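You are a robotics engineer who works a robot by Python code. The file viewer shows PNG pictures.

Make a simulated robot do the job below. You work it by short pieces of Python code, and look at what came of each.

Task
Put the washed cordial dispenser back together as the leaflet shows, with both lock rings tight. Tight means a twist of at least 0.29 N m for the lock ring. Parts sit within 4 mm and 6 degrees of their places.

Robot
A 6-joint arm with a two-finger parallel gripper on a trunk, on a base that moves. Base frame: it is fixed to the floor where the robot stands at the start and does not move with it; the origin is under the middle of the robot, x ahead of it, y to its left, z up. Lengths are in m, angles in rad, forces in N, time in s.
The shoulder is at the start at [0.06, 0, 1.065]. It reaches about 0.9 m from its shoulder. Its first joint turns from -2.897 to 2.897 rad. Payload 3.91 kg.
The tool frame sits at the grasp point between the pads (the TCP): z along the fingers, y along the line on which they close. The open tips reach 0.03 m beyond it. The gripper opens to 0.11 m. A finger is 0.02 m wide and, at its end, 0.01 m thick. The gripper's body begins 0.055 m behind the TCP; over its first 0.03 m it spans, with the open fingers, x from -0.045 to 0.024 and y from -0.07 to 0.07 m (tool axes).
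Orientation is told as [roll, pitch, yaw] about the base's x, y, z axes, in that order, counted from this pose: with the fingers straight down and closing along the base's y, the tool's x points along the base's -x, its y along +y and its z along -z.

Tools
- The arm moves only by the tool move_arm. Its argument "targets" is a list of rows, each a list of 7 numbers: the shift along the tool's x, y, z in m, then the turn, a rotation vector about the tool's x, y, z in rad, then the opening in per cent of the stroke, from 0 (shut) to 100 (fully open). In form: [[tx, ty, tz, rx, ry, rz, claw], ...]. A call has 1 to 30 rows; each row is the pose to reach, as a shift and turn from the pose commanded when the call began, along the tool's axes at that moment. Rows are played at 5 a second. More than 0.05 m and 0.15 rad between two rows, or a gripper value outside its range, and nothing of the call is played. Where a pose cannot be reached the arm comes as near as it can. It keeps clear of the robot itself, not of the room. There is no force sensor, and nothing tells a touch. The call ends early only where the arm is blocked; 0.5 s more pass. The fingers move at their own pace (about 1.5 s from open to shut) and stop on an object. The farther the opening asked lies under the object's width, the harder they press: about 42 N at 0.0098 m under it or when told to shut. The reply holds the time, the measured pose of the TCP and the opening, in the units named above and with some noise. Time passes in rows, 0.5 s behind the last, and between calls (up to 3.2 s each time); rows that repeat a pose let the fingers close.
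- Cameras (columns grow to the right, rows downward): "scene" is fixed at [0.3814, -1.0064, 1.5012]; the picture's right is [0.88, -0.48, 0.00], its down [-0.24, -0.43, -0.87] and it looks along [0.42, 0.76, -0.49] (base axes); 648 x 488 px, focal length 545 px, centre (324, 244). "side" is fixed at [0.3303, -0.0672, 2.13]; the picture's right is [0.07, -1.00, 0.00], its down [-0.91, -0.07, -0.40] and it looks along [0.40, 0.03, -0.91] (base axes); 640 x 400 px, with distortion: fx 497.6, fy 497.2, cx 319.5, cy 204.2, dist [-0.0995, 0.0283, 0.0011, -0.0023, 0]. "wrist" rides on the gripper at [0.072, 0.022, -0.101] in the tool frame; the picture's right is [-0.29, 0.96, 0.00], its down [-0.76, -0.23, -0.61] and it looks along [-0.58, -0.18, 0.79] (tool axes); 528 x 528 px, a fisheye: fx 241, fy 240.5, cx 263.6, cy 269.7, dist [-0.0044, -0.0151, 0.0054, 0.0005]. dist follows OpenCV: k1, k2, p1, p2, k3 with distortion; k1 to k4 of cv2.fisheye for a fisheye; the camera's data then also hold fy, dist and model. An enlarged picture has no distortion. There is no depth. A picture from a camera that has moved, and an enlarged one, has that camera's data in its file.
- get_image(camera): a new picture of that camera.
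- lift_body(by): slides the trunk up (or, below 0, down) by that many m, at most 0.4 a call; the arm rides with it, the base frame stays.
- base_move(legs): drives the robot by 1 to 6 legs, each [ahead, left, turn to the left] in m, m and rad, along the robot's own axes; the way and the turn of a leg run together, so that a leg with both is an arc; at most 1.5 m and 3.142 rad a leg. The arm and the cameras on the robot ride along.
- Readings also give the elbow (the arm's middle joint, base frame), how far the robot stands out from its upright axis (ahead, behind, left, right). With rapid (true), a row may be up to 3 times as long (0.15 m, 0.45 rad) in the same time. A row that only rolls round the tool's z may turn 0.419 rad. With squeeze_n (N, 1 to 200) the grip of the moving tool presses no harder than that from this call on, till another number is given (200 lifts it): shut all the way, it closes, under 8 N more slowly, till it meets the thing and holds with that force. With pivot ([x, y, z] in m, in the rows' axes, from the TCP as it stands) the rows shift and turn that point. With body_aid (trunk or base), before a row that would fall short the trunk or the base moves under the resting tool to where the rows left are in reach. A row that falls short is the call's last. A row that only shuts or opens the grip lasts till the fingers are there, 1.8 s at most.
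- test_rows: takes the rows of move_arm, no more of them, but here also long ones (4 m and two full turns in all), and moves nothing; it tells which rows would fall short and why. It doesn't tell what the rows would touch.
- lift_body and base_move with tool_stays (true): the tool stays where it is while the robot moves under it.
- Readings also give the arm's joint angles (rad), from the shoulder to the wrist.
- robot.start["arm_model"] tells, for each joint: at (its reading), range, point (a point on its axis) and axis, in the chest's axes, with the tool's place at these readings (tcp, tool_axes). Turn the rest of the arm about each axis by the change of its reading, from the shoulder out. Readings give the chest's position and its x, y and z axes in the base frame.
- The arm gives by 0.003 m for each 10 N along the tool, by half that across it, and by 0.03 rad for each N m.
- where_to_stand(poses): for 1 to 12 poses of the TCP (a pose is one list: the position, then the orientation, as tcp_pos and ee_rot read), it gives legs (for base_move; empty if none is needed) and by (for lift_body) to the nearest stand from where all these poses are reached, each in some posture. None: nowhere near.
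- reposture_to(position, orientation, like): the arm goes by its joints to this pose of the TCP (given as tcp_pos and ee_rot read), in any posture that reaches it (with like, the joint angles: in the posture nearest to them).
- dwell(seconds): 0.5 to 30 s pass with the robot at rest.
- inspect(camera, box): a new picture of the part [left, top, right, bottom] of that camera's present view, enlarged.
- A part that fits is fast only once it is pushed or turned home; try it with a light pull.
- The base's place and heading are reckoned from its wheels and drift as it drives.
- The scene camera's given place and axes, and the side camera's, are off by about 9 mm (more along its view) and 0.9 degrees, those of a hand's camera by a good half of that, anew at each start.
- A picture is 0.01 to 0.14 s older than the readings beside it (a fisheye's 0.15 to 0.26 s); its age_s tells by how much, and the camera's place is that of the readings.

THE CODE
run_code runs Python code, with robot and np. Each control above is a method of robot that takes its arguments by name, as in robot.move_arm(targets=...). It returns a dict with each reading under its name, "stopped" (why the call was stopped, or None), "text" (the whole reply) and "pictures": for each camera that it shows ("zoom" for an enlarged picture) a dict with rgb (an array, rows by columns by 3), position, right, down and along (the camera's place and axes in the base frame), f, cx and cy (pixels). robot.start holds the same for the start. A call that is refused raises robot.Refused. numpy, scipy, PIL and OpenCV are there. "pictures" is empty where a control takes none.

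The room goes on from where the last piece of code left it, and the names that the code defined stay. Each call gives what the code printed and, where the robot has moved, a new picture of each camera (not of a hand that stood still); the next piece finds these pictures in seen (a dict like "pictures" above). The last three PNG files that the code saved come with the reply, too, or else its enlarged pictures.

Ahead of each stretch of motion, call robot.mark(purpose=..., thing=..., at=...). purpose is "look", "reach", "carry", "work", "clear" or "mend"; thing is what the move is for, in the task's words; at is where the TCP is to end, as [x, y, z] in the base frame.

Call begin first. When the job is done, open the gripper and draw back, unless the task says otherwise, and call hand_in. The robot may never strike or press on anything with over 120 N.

Request:
begin()

```text
The code runs in /workdir/runs/start0.
time_s: 0.0
tcp_pos: [0.3108, -0.161, 1.186]
ee_rot: [0.0, 0.0, 0.001]
opening: 0.1101
joint angles: [0.574, -0.021, 0.0, 1.609, 0.0, 1.552, -0.574]
elbow: [0.0286, 0.0201, 1.4281]
trunk travel left (down, up): [-0.505, 0.085]
robot x, y, heading: [0.0006, 0.0003, -0.001]
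stands out: [0.364, 0.296, 0.296, 0.296]
chest position: [-0.0003, -0.0007, 1.0651]
chest axes: [[1.0, 0.0, 0.0], [0.0, 1.0, -0.0002], [0.0, 0.0002, 1.0]]
at 0 s; pictures: scene, wrist, side
```

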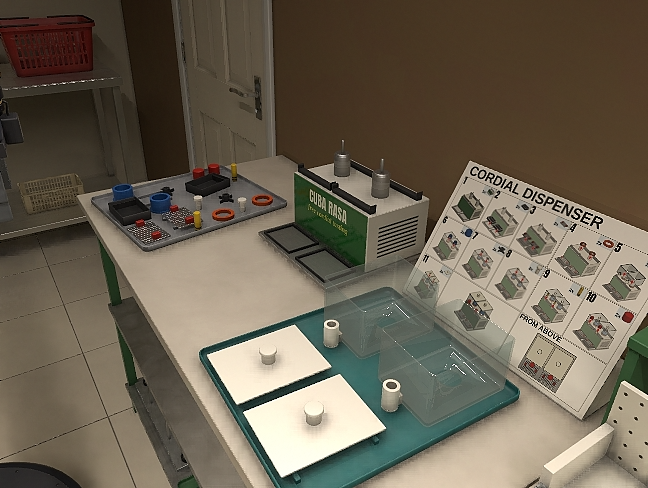

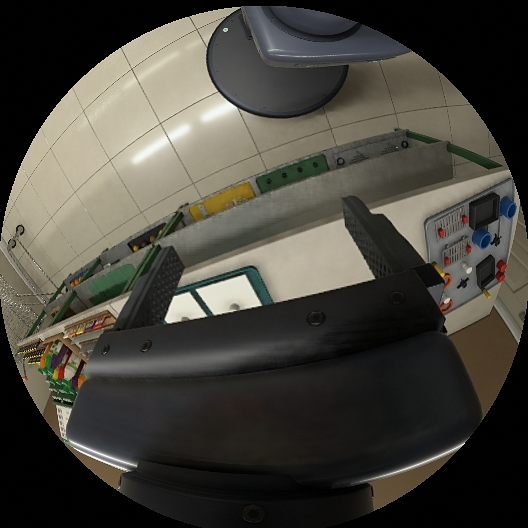

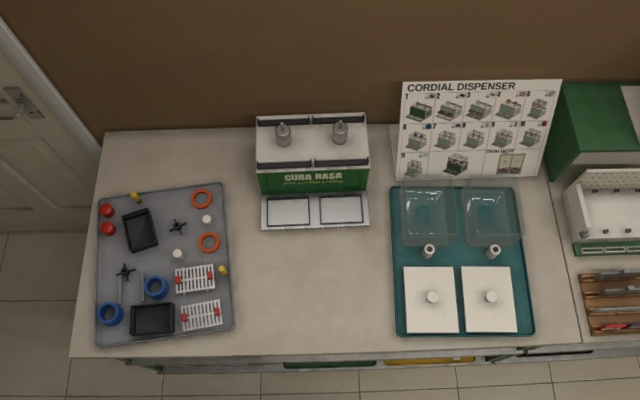

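```python
import numpy as np, cv2
from PIL import Image
print(robot.start.keys())
print(robot.start['arm_model'])
for k,v in robot.start['pictures'].items():
    print(k,{a:(b if a!='rgb' else b.shape) for a,b in v.items()})
r=robot.inspect(camera='scene',box=[400,150,648,425])
z=r['pictures']['zoom']; print(z['rgb'].shape)
print(r['text'])
```

```text
dict_keys(['stopped', 'text', 'time_s', 'tcp_pos', 'ee_rot', 'opening', 'joint angles', 'elbow', 'trunk travel left (down, up)', 'robot x, y, heading', 'stands out', 'chest position', 'chest axes', 'pictures', 'arm_model'])
{'at': [0.57456, -0.02007, 0.0, 1.60972, -0.00017, 1.55195, -0.57456], 'range': [[-2.86234, 2.86234], [-1.46608, 2.05949], [0.0, 0.0], [0.03491, 2.6529], [-2.86234, 2.86234], [-2.00713, 2.00713], [-3.00197, 3.00197]], 'point': [[0.06, -0.0002, -0.1655], [0.06, -0.0002, 0.0002], [0.0581, 0.0009, 0.1093], [0.0286, 0.02, 0.3635], [0.1184, -0.0382, 0.3315], [0.3101, -0.1623, 0.3271], [0.3101, -0.1623, 0.2571]], 'axis': [[0.0, 0.0002, -1.0], [0.5434, 0.8395, 0.0002], [0.0, 0.0, 0.0], [0.5434, 0.8395, 0.0002], [0.8393, -0.5433, -0.0189], [0.5434, 0.8395, 0.0001], [0.0, 0.0002, -1.0]], 'slides': [False, False, False, False, False, False, False], 'tcp': [0.3101, -0.1623, 0.1221], 'tool_axes': [[-1.0, 0.0, 0.0], [0.0, 1.0, 0.0002], [0.0, 0.0002, -1.0]]}
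scene {'position': array([ 0.3814, -1.0064,  1.5012]), 'right': array([ 0.8776, -0.4794,  0.    ]), 'down': array([-0.2356, -0.4314, -0.8708]), 'along': array([ 0.4174,  0.7643, -0.4916]), 'f': 544.9, 'cx': 324.0, 'cy': 244.0, 'age_s': 0.054, 'rgb': (488, 648, 3)}
wrist {'position': array([ 0.2385, -0.1398,  1.2885]), 'right': array([ 2.891e-01,  9.573e-01, -9.000e-04]), 'down': array([ 0.7597, -0.2289,  0.6087]), 'along': array([ 0.5825, -0.1767, -0.7934]), 'f': 241.0, 'cx': 263.6, 'cy': 269.7, 'fy': 240.5, 'dist': array([-0.0044, -0.0151,  0.0054,  0.0005]), 'model': 'fisheye', 'age_s': 0.232, 'rgb': (528, 528, 3)}
side {'position': array([ 0.3303, -0.0672,  2.13  ]), 'right': array([ 0.0738, -0.9973,  0.    ]), 'down': array([-0.9124, -0.0676, -0.4036]), 'along': array([ 0.4025,  0.0298, -0.9149]), 'f': 497.6, 'cx': 319.5, 'cy': 204.2, 'fy': 497.2, 'dist': array([-0.0995,  0.0283,  0.0011, -0.0023,  0.    ]), 'model': 'radial', 'age_s': 0.03, 'rgb': (400, 640, 3)}
(488, 648, 3)
1.77 times; it has an f, cx and cy of its own
at 0 s; pictures: 002_zoom.png
```

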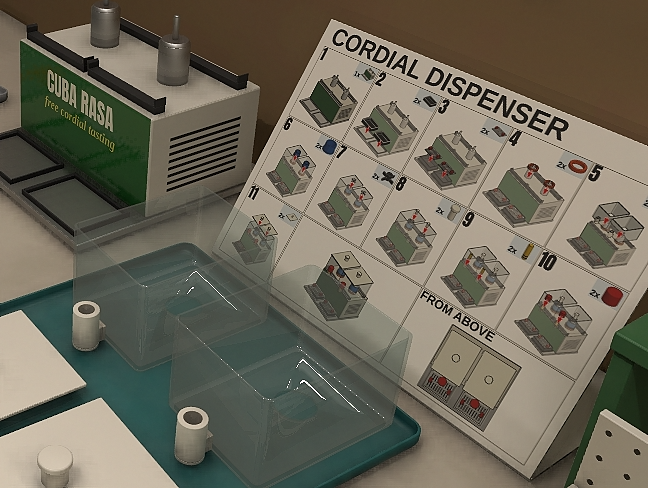

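```python
def zoom(cam,box,name=None):
    r=robot.inspect(camera=cam,box=[int(b) for b in box])
    z=r['pictures']['zoom']
    if name: Image.fromarray(z['rgb']).save(name)
    return z
def mosaic(zs,name,cols=2):
    ims=[z['rgb'] if isinstance(z,dict) else z for z in zs]
    h=max(i.shape[0] for i in ims); w=max(i.shape[1] for i in ims)
    rows=(len(ims)+cols-1)//cols
    M=np.zeros((rows*h,cols*w,3),np.uint8)
    for k,i in enumerate(ims):
        M[(k//cols)*h:(k//cols)*h+i.shape[0],(k%cols)*w:(k%cols)*w+i.shape[1]]=i
    Image.fromarray(M).save(name)
mosaic([zoom('scene',b) for b in ([445,170,545,245],[510,185,610,270],[570,220,648,310],[425,215,525,300])],'a.png')
mosaic([zoom('scene',b) for b in ([480,245,580,330],[555,280,648,365],[405,255,505,340],[505,305,605,400])],'b.png')
```

```text
at 0 s; pictures: a.png, b.png
```

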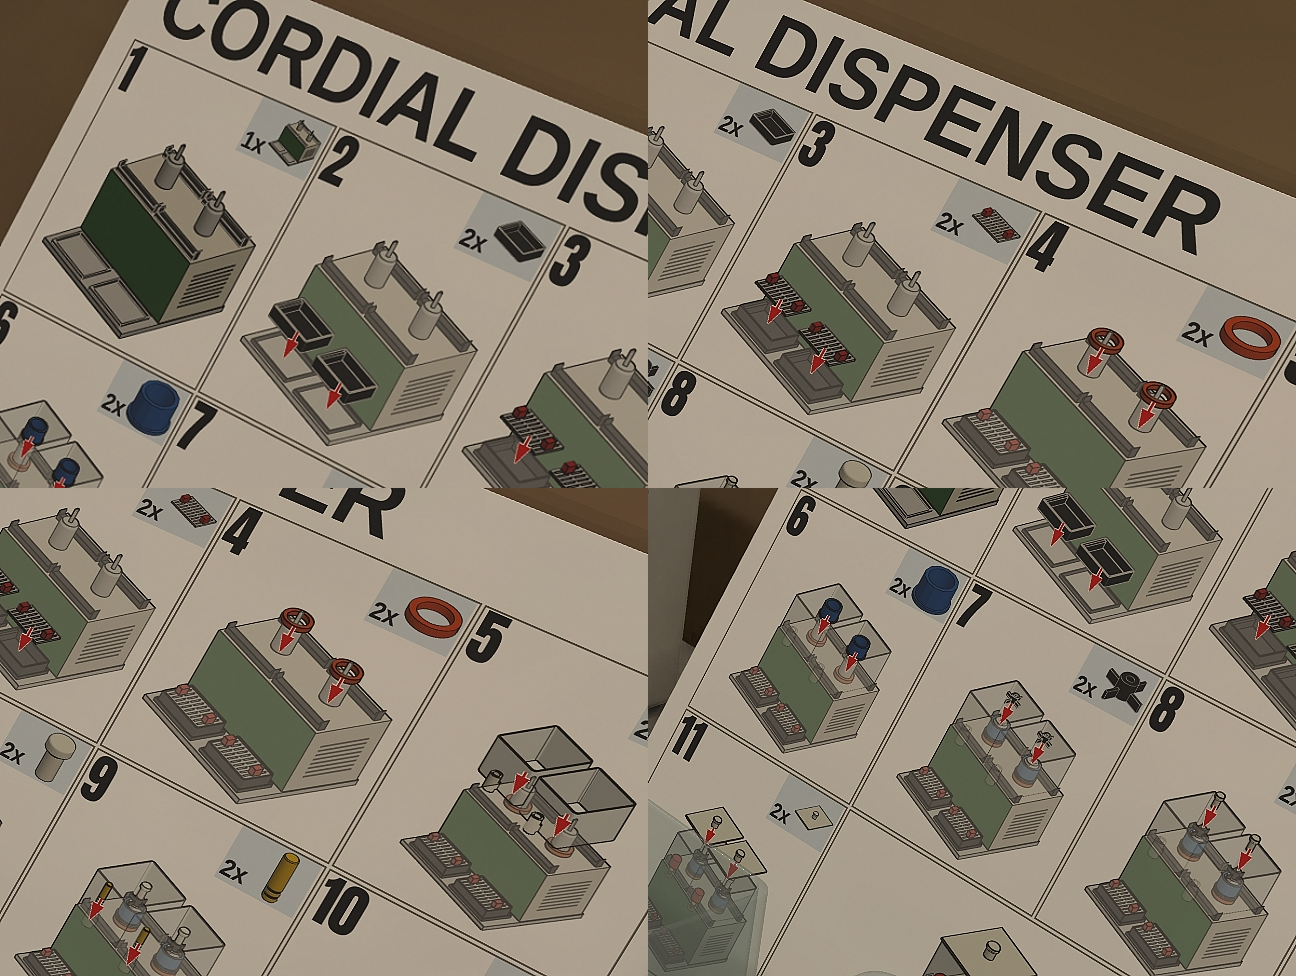

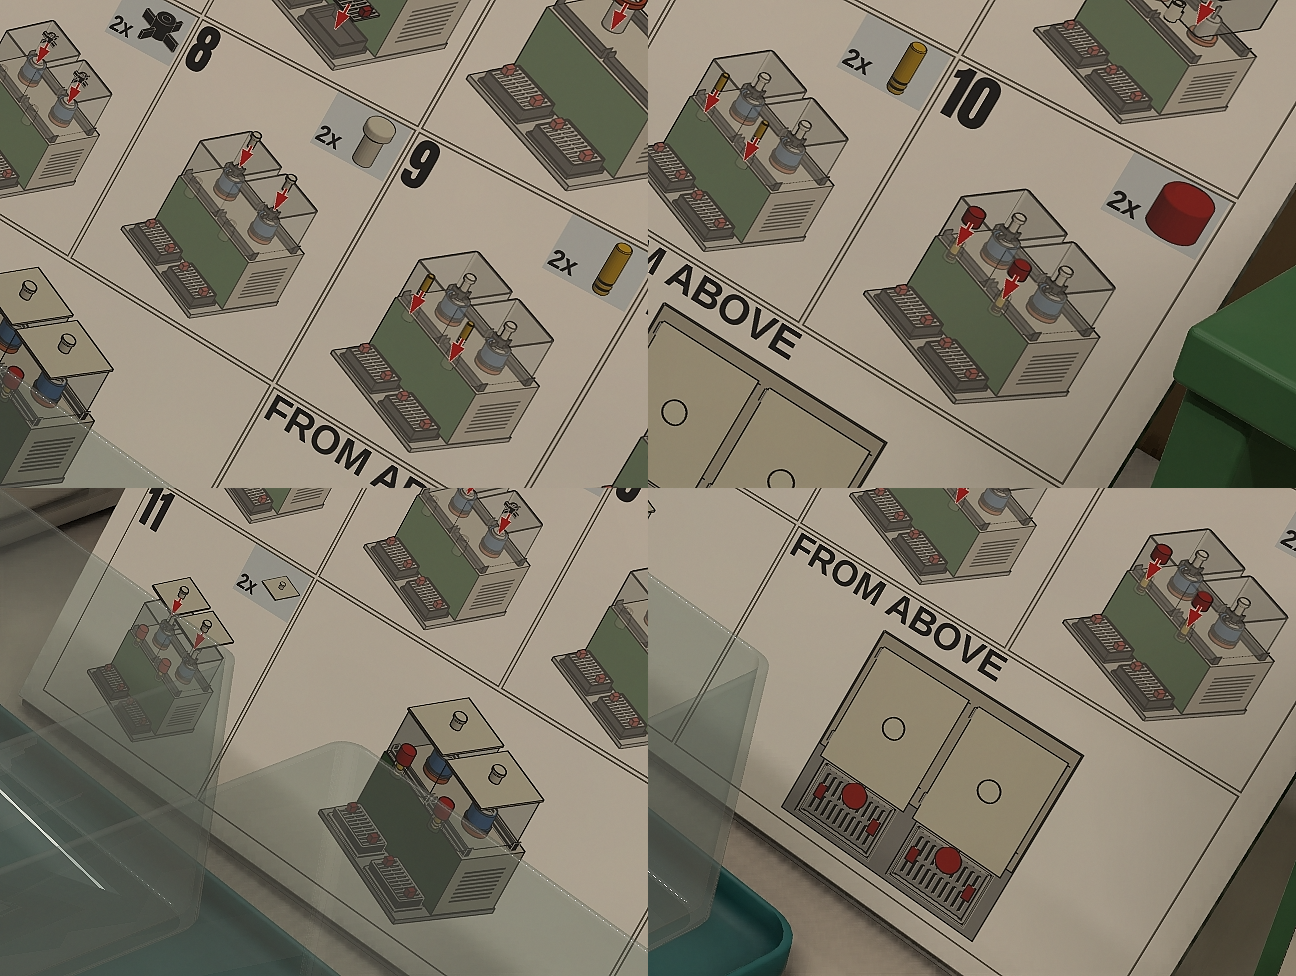

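```python
mosaic([zoom('side',b) for b in ([395,75,565,185],[245,105,380,235],[85,175,245,275],[85,255,245,355])],'a.png')
mosaic([zoom('scene',b) for b in ([90,165,200,250],[180,150,290,235],[255,130,435,290],[310,250,530,430])],'b.png')
mosaic([zoom('side',b) for b in ([385,170,540,270],[385,245,540,345])],'c.png')
```

```text
at 0 s; pictures: a.png, b.png, c.png
```

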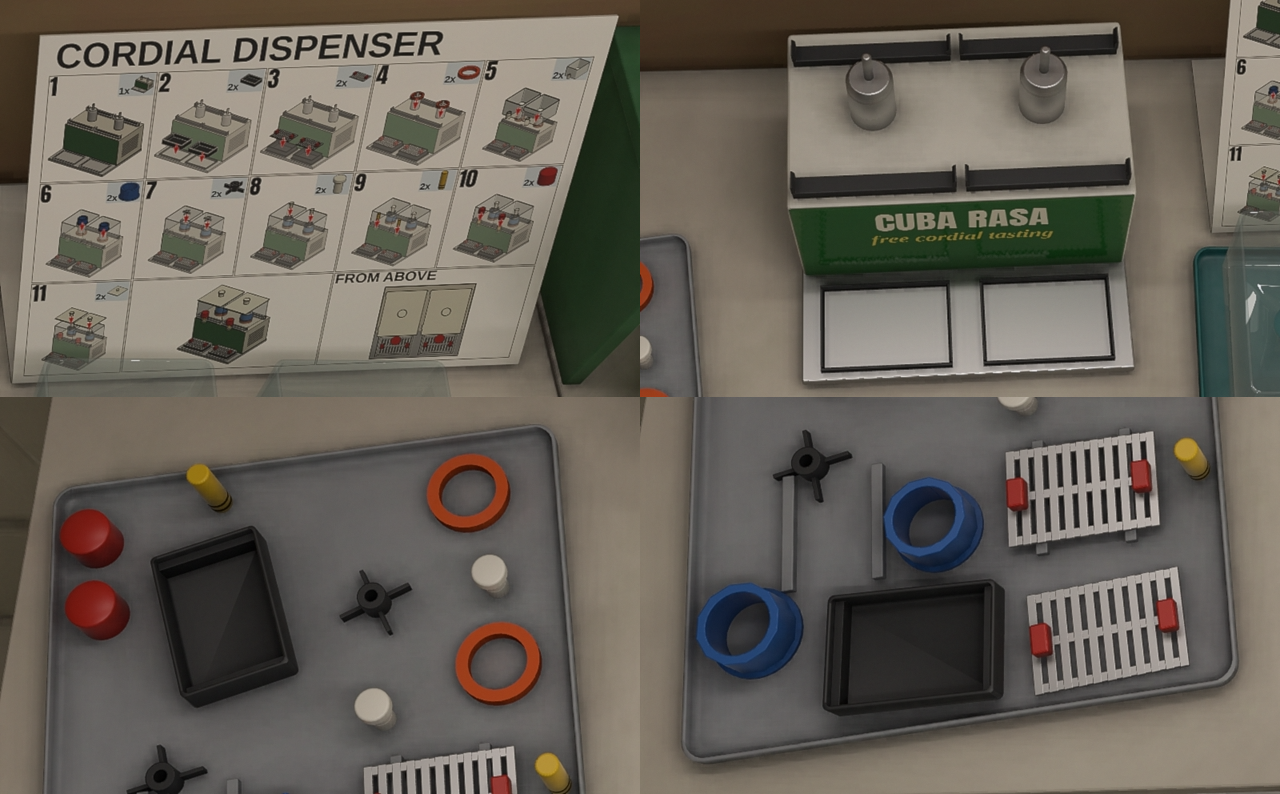

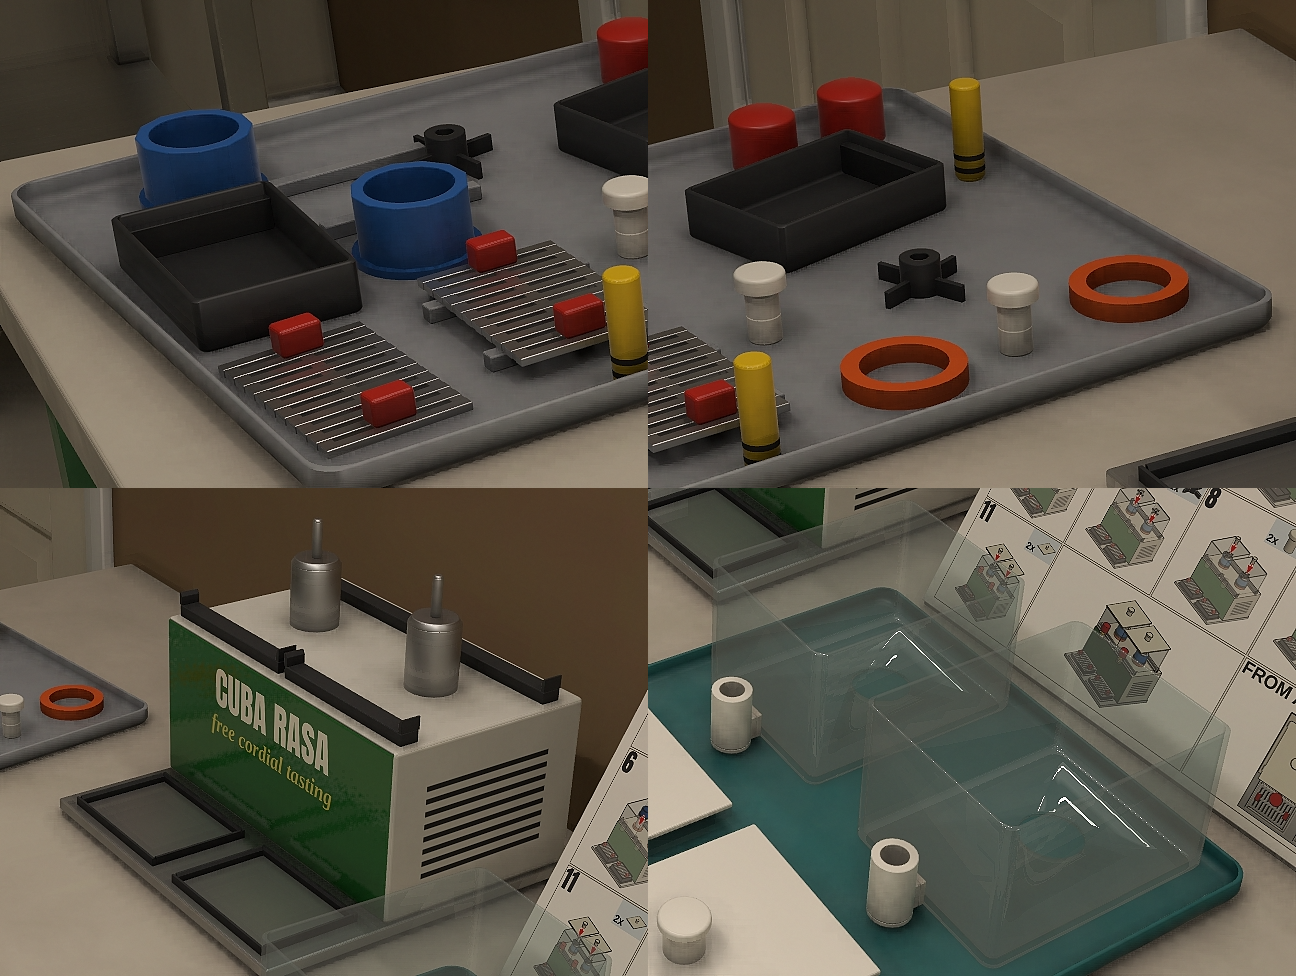

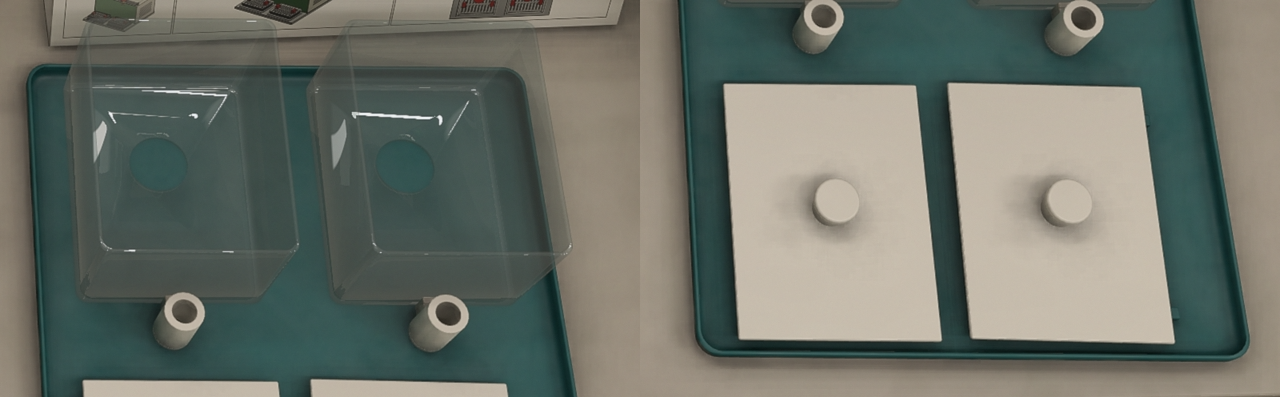

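```python
z=zoom('side',[250,105,357,172]); print({a:(b if a!='rgb' else b.shape) for a,b in z.items()})
z=zoom('scene',[250,105,358,186]); print({a:(b if a!='rgb' else b.shape) for a,b in z.items()})
z=zoom('wrist',[400,180,520,300]); print({a:(b if a!='rgb' else b.shape) for a,b in z.items()})
mosaic([zoom('scene',b) for b in ([285,130,393,211],[345,145,453,226],[250,205,358,286],[300,230,408,311])],'a.png')
mosaic([zoom('scene',b) for b in ([310,275,418,356],[365,335,473,416],[410,310,518,391],[265,360,373,441])],'b.png')
mosaic([zoom('scene',b) for b in ([430,220,490,280],[455,240,515,300],[490,255,550,315],[525,275,595,335])],'c.png')
```

```text
{'position': array([ 0.3303, -0.0672,  2.13  ]), 'right': array([ 0.0738, -0.9973,  0.    ]), 'down': array([-0.9124, -0.0676, -0.4036]), 'along': array([ 0.4025,  0.0298, -0.9149]), 'f': 2918.5, 'cx': 414.0, 'cy': 585.8, 'age_s': 0.03, 'rgb': (397, 640, 3)}
{'position': array([ 0.3814, -1.0064,  1.5012]), 'right': array([ 0.8776, -0.4794,  0.    ]), 'down': array([-0.2356, -0.4314, -0.8708]), 'along': array([ 0.4174,  0.7643, -0.4916]), 'f': 3269.3, 'cx': 444.0, 'cy': 835.0, 'age_s': 0.054, 'rgb': (488, 648, 3)}
{'position': array([ 0.2385, -0.1398,  1.2885]), 'right': array([ 2.891e-01,  9.573e-01, -9.000e-04]), 'down': array([ 0.7597, -0.2289,  0.6087]), 'along': array([ 0.5825, -0.1767, -0.7934]), 'f': 222.9, 'cx': 49.9, 'cy': 477.7, 'age_s': 0.232, 'rgb': (528, 528, 3)}
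at 0 s; pictures: a.png, b.png, c.png
```

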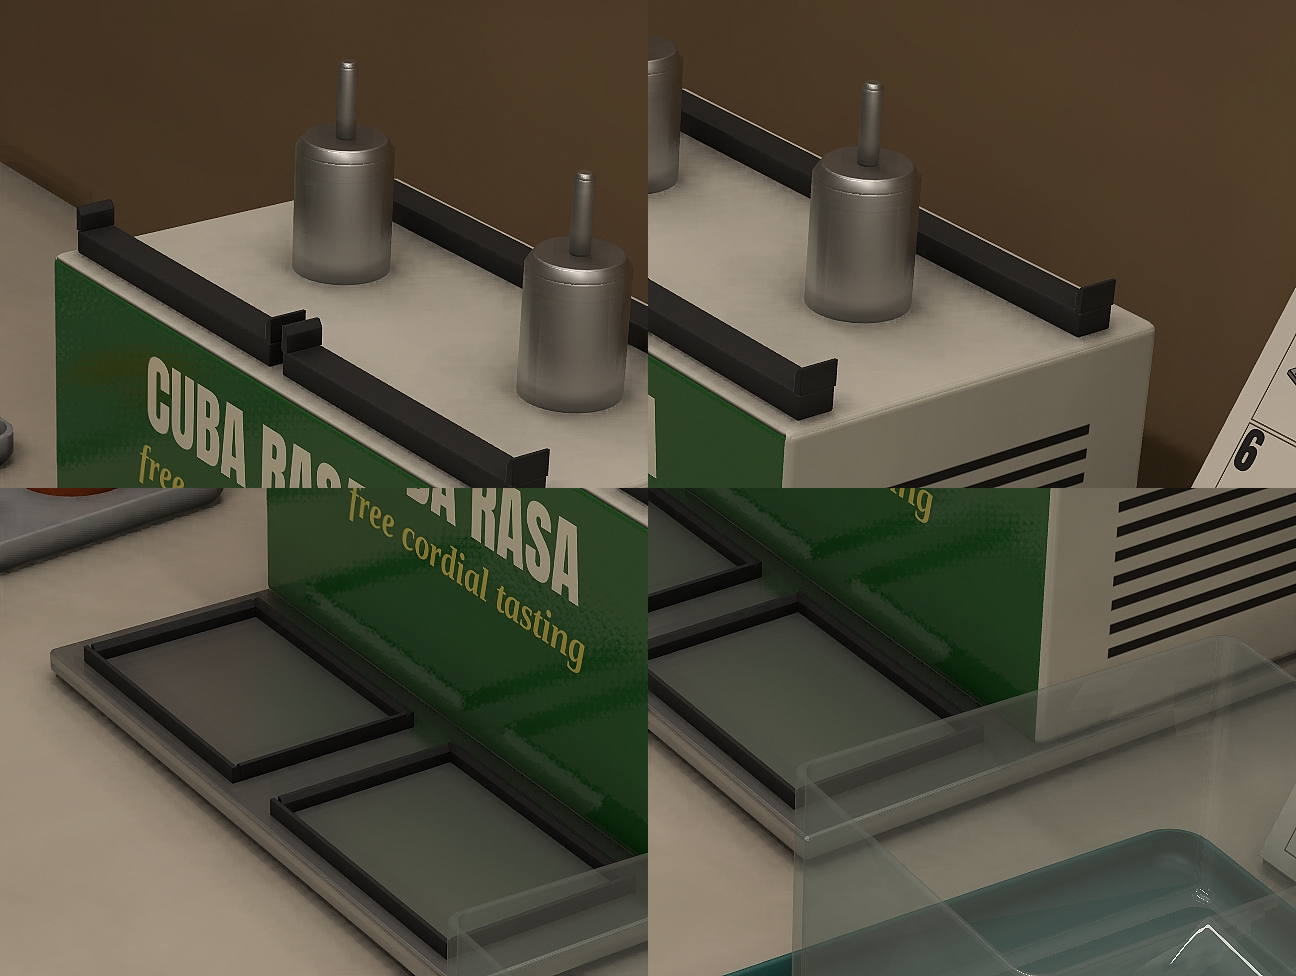

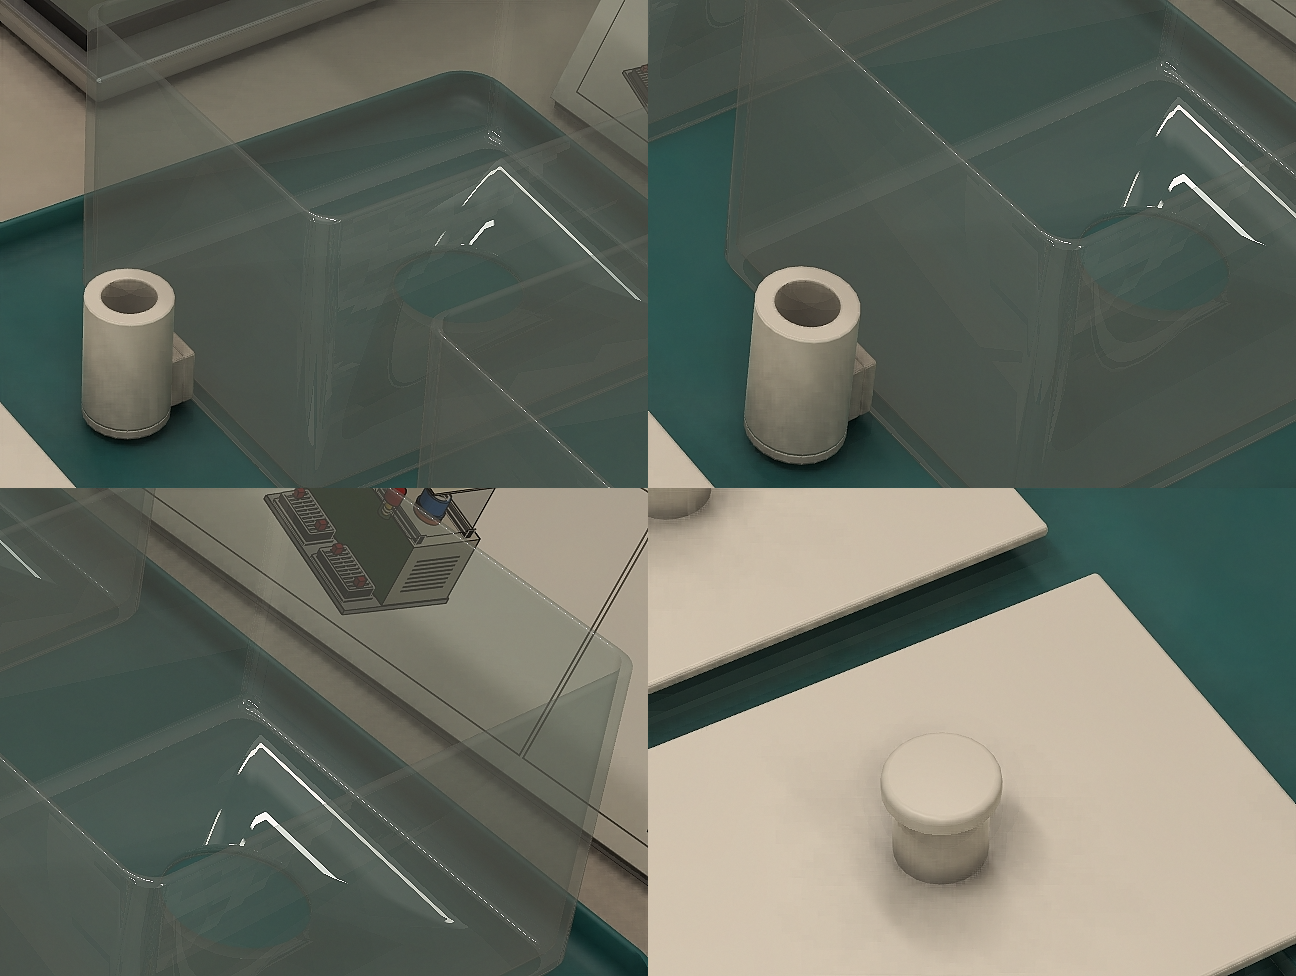

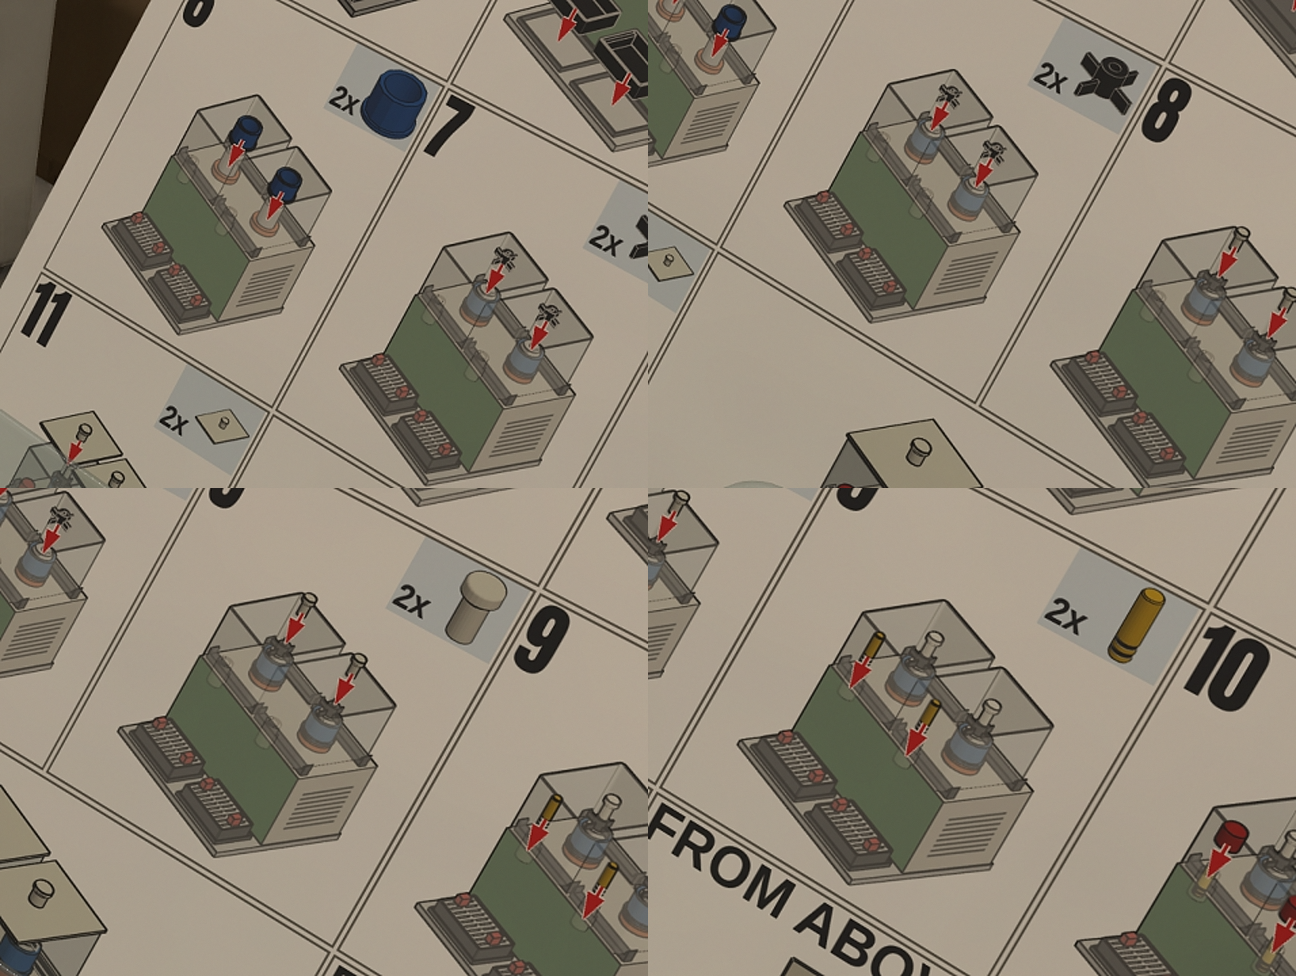

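```python
import time
def axes(c): return np.array([c['right'],c['down'],c['along']],float)
def ray(c,u,v):
    A=axes(c)
    if c.get('model')=='fisheye':
        K=np.array([[c['f'],0,c['cx']],[0,c['fy'],c['cy']],[0,0,1]])
        xd=(u-c['cx'])/c['f']; yd=(v-c['cy'])/c['fy']; td=np.hypot(xd,yd); t=td; k=c['dist']
        for _ in range(20): t=td/(1+k[0]*t**2+k[1]*t**4+k[2]*t**6+k[3]*t**8)
        d=np.array([np.sin(t)*xd/max(td,1e-9),np.sin(t)*yd/max(td,1e-9),np.cos(t)])
    elif c.get('model')=='radial':
        K=np.array([[c['f'],0,c['cx']],[0,c['fy'],c['cy']],[0,0,1]])
        p=cv2.undistortPoints(np.array([[[u,v]]],float),K,np.array(c['dist']))[0,0]; d=np.array([p[0],p[1],1])
    else: d=np.array([(u-c['cx'])/c['f'],(v-c['cy'])/c['f'],1])
    d=A.T@d; return np.array(c['position'],float),d/np.linalg.norm(d)
def tri(rays):
    M=np.zeros((3,3)); b=np.zeros(3)
    for o,d in rays:
        P=np.eye(3)-np.outer(d,d); M+=P; b+=P@o
    p=np.linalg.solve(M,b)
    return p,[np.linalg.norm((np.eye(3)-np.outer(d,d))@(p-o)) for o,d in rays]
def onz(r,z): o,d=r; return o+d*(z-o[2])/d[2]
np.set_printoptions(precision=4,suppress=True,linewidth=150)
S=robot.start['pictures']
for n,a,b in [('pinL',(343,140),(282,123)),('pinR',(382,159),(341,120.5)),('capred1',(198,170),(105.5,229)),('piston1',(234,165),(133.5,196)),('ring1',(123,190),(109,314)),('knobL',(267,350),(433,297)),('knobR',(314,409),(492,297)),('tapL',(331,324),(430,249)),('tapR',(391,384),(496,249.5)),('corner',(77,196),(69,357)),('cornerback',(285,155),(105,132)),('plateFL',(259,232),(261,230))]:
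    print(n,tri([ray(S['scene'],*a),ray(S['side'],*b)]))
```

```text
pinL (array([1.0175, 0.0758, 1.0744]), [np.float64(0.006703570109375183), np.float64(0.006703570109375194)])
pinR (array([ 1.0335, -0.0711,  1.0734]), [np.float64(0.0039737241269029566), np.float64(0.0039737241269030025)])
capred1 (array([0.7793, 0.552 , 0.8754]), [np.float64(0.013510373335446869), np.float64(0.013510373335447091)])
piston1 (array([0.8738, 0.4864, 0.8961]), [np.float64(0.012825931731691385), np.float64(0.012825931731691238)])
ring1 (array([0.5467, 0.482 , 0.8868]), [np.float64(0.0117548617722137), np.float64(0.011754861772213809)])
knobL (array([ 0.6396, -0.333 ,  0.8919]), [np.float64(0.00025172869490844497), np.float64(0.00025172869490799844)])
knobR (array([ 0.6493, -0.486 ,  0.8896]), [np.float64(0.000693655982308636), np.float64(0.000693655982308825)])
tapL (array([ 0.7671, -0.3261,  0.8947]), [np.float64(0.00014871703619293093), np.float64(0.00014871703619284414)])
tapR (array([ 0.7766, -0.5024,  0.8949]), [np.float64(0.0010567701572523204), np.float64(0.001056770157252104)])
corner (array([0.4333, 0.5738, 0.8576]), [np.float64(0.010634548546539321), np.float64(0.010634548546539238)])
cornerback (array([1.1187, 0.6597, 0.8267]), [np.float64(0.016290297610107876), np.float64(0.01629029761010788)])
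plateFL (array([0.8089, 0.1276, 0.8551]), [np.float64(0.006339777665539117), np.float64(0.0063397776655392995)])
at 0 s; pictures: none, as the robot has not moved
```

```python
mosaic([zoom('wrist',b) for b in ([190,0,370,180],[170,110,330,270],[300,90,440,230],[400,170,528,320])],'a.png')
mosaic([zoom('scene',b) for b in ([0,250,320,488],[0,60,160,260])]+[zoom('side',b) for b in ([60,320,320,400],[300,320,640,400])],'b.png')
print(robot.where_to_stand(poses=[[1.02,0.075,1.05,0,0,0],[1.03,-0.075,1.05,0,0,0],[1.02,0.075,1.25,0,0,0]])['text'])
```

```text
legs: None
by: None
at 0 s; pictures: scene, wrist, side, a.png, b.png
```

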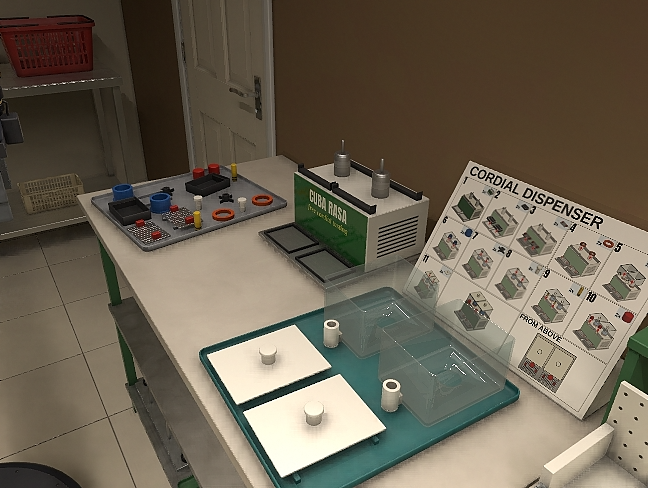

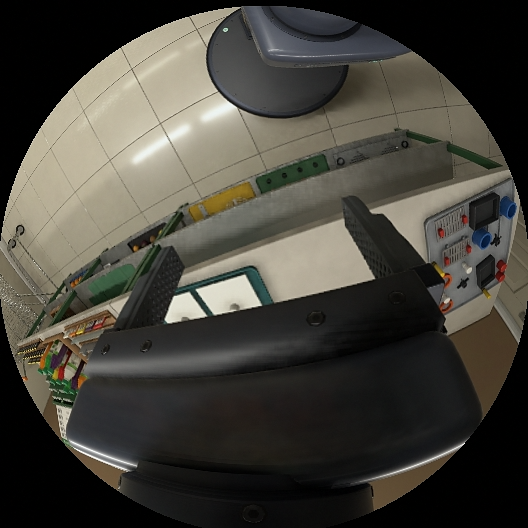

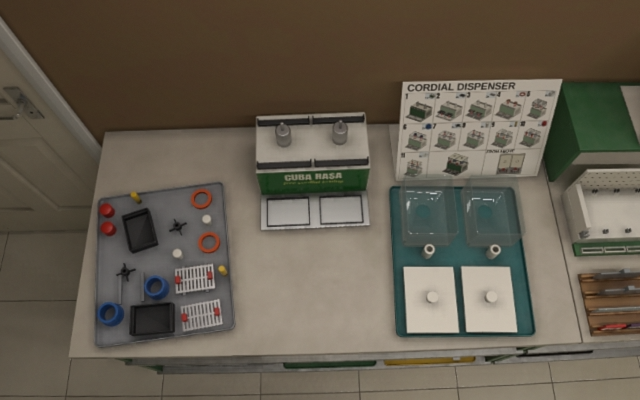

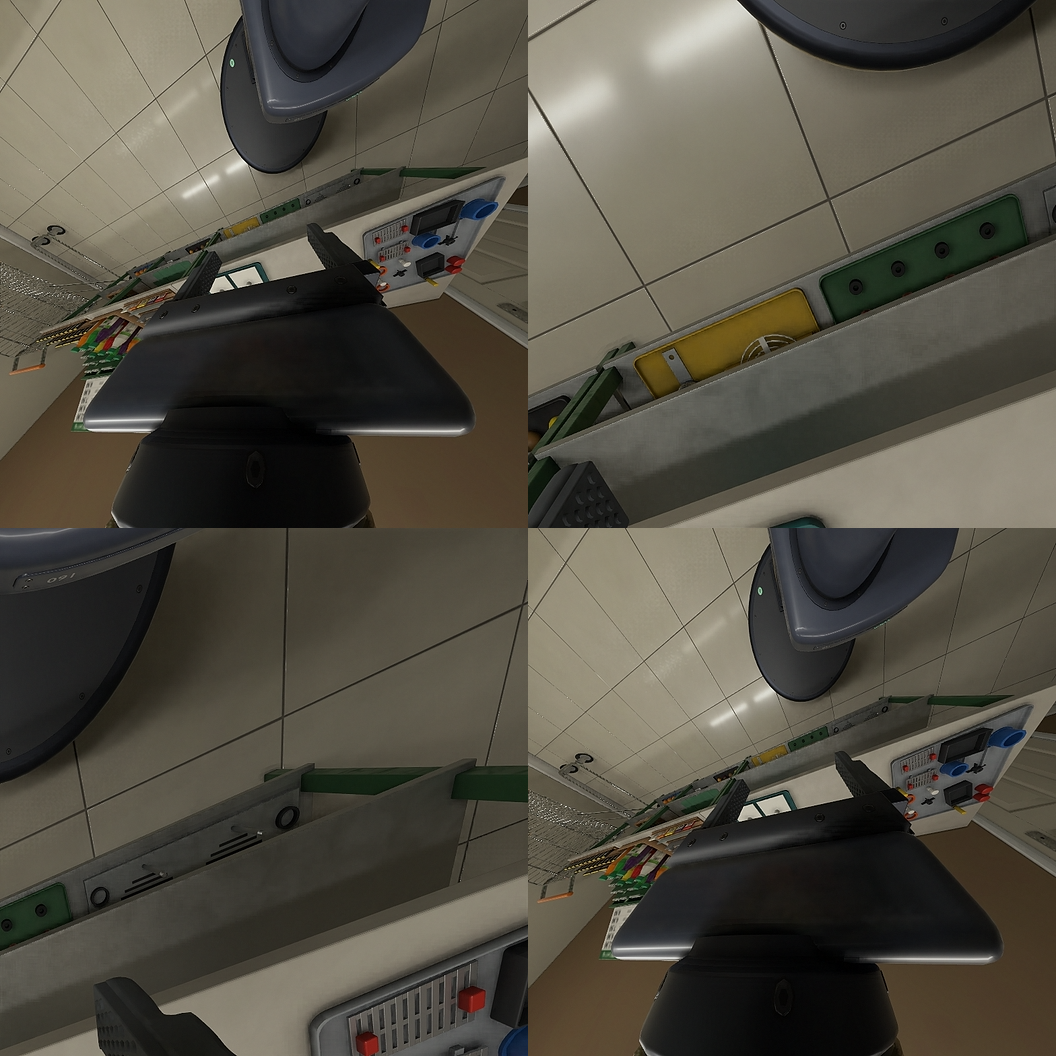

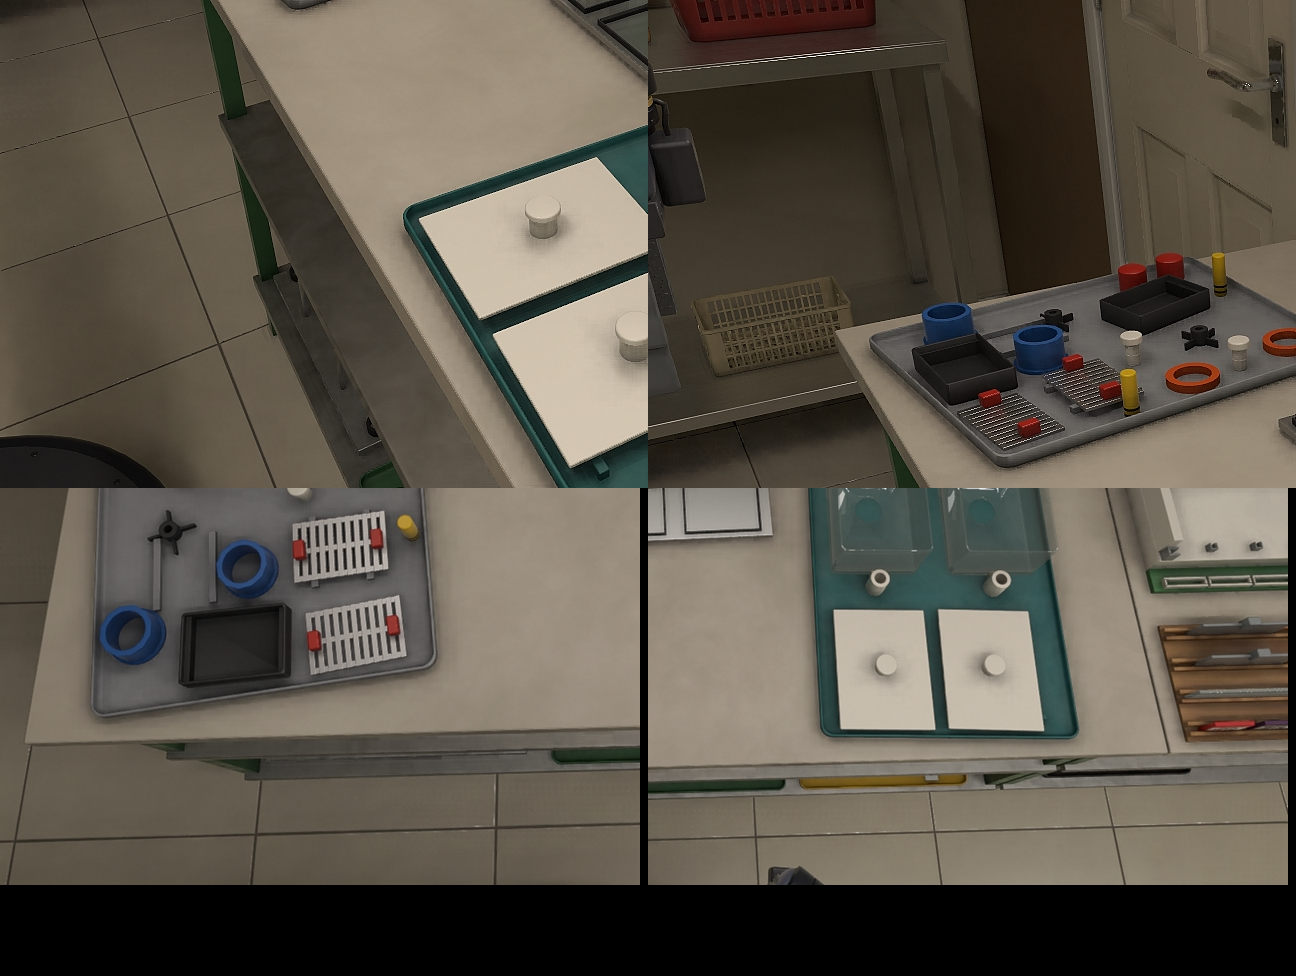

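```python
def wts(poses):
    r=robot.where_to_stand(poses=poses); return r.get('legs'),r.get('by')
for p in ([1.02,0.075,1.05,0,0,0],[1.02,0.075,1.0,0,0,0],[0.95,0.075,1.05,0,0,0],[0.9,0.075,1.05,0,0,0],[1.02,0.075,1.05,0,-0.3,0],[1.02,0.075,1.25,0,-0.3,0],[0.8,0.55,0.87,0,0,0],[0.88,-0.5,0.95,0,0,0],[1.02,0.075,1.2,0,0,0]):
    print(p,wts([p]))
```

```text
[1.02, 0.075, 1.05, 0, 0, 0] (None, None)
[1.02, 0.075, 1.0, 0, 0, 0] (None, None)
[0.95, 0.075, 1.05, 0, 0, 0] (None, None)
[0.9, 0.075, 1.05, 0, 0, 0] (None, None)
[1.02, 0.075, 1.05, 0, -0.3, 0] (None, None)
[1.02, 0.075, 1.25, 0, -0.3, 0] (None, None)
[0.8, 0.55, 0.87, 0, 0, 0] ([[0.375, 0.9, 0.0]], 0.0)
[0.88, -0.5, 0.95, 0, 0, 0] ([[0.225, -0.45, 0.0]], 0.0)
[1.02, 0.075, 1.2, 0, 0, 0] (None, None)
at 0 s; pictures: scene, wrist, side
```

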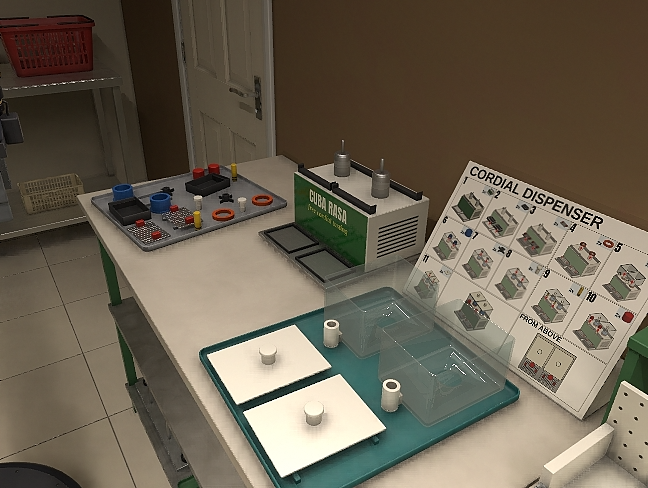

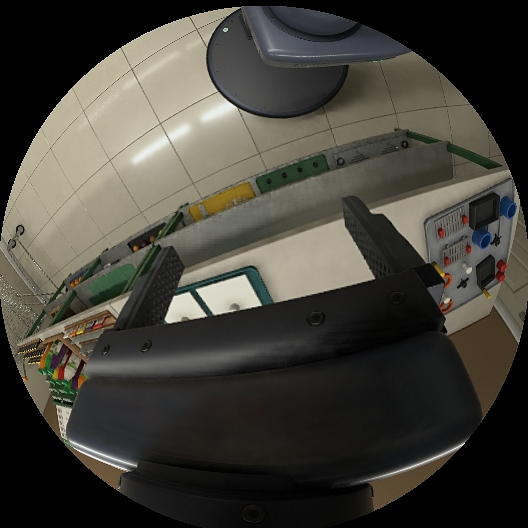

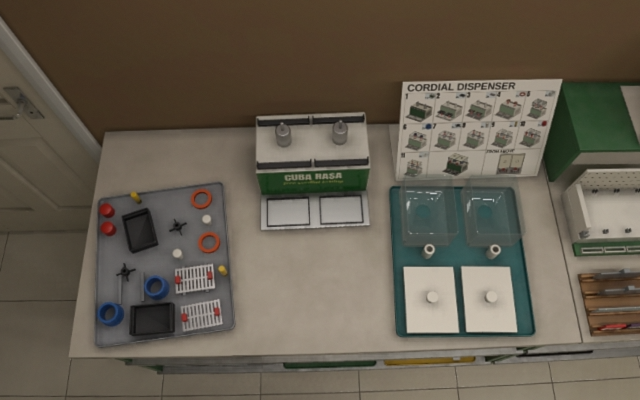

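```python
for i in range(4):
    r=robot.get_image(camera='wrist'); print({k:v for k,v in r.items() if k not in('pictures','text')}, r['pictures']['wrist']['position'],r['pictures']['wrist']['along'])
print(r['text'])
print(robot.test_rows(targets=[[-0.7,0.23,0.13,0,0,0,100]])['text'])
Z={}
Z['a']=[zoom('scene',b) for b in ([70,180,178,261],[90,280,198,361],[100,360,208,441],[0,407,216,488])]
mosaic(Z['a'],'a.png')
Z['b']=[zoom('wrist',b) for b in ([380,110,450,170],[210,60,310,160],[150,180,230,260],[290,50,370,130])]
mosaic(Z['b'],'b.png')
for z in Z['b']: print(z['f'],z['cx'],z['cy'])
```

```text
{'stopped': None, 'taken': ''} [ 0.2385 -0.1398  1.2885] [ 0.5825 -0.1767 -0.7934]
{'stopped': None, 'taken': ''} [ 0.2385 -0.1398  1.2885] [ 0.5825 -0.1767 -0.7934]
{'stopped': None, 'taken': ''} [ 0.2385 -0.1398  1.2885] [ 0.5825 -0.1767 -0.7934]
{'stopped': None, 'taken': ''} [ 0.2385 -0.1398  1.2885] [ 0.5825 -0.1767 -0.7934]
taken
would fall short: row 1 (row 1: joint 3 at its end (1 is at the shoulder); short by 0.319 m and 0.0 rad; no clear posture reaches the last pose from here; it does with the base 0.45 m ahead and 0.0 to the left; with body_aid the robot looks for a place from which the rows are in reach)
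740.7 -417.9 849.1
700.4 279.5 872.3
1322.1 713.7 573.0
632.1 -4.3 946.6
at 0 s; pictures: scene, wrist, side, a.png, b.png
```

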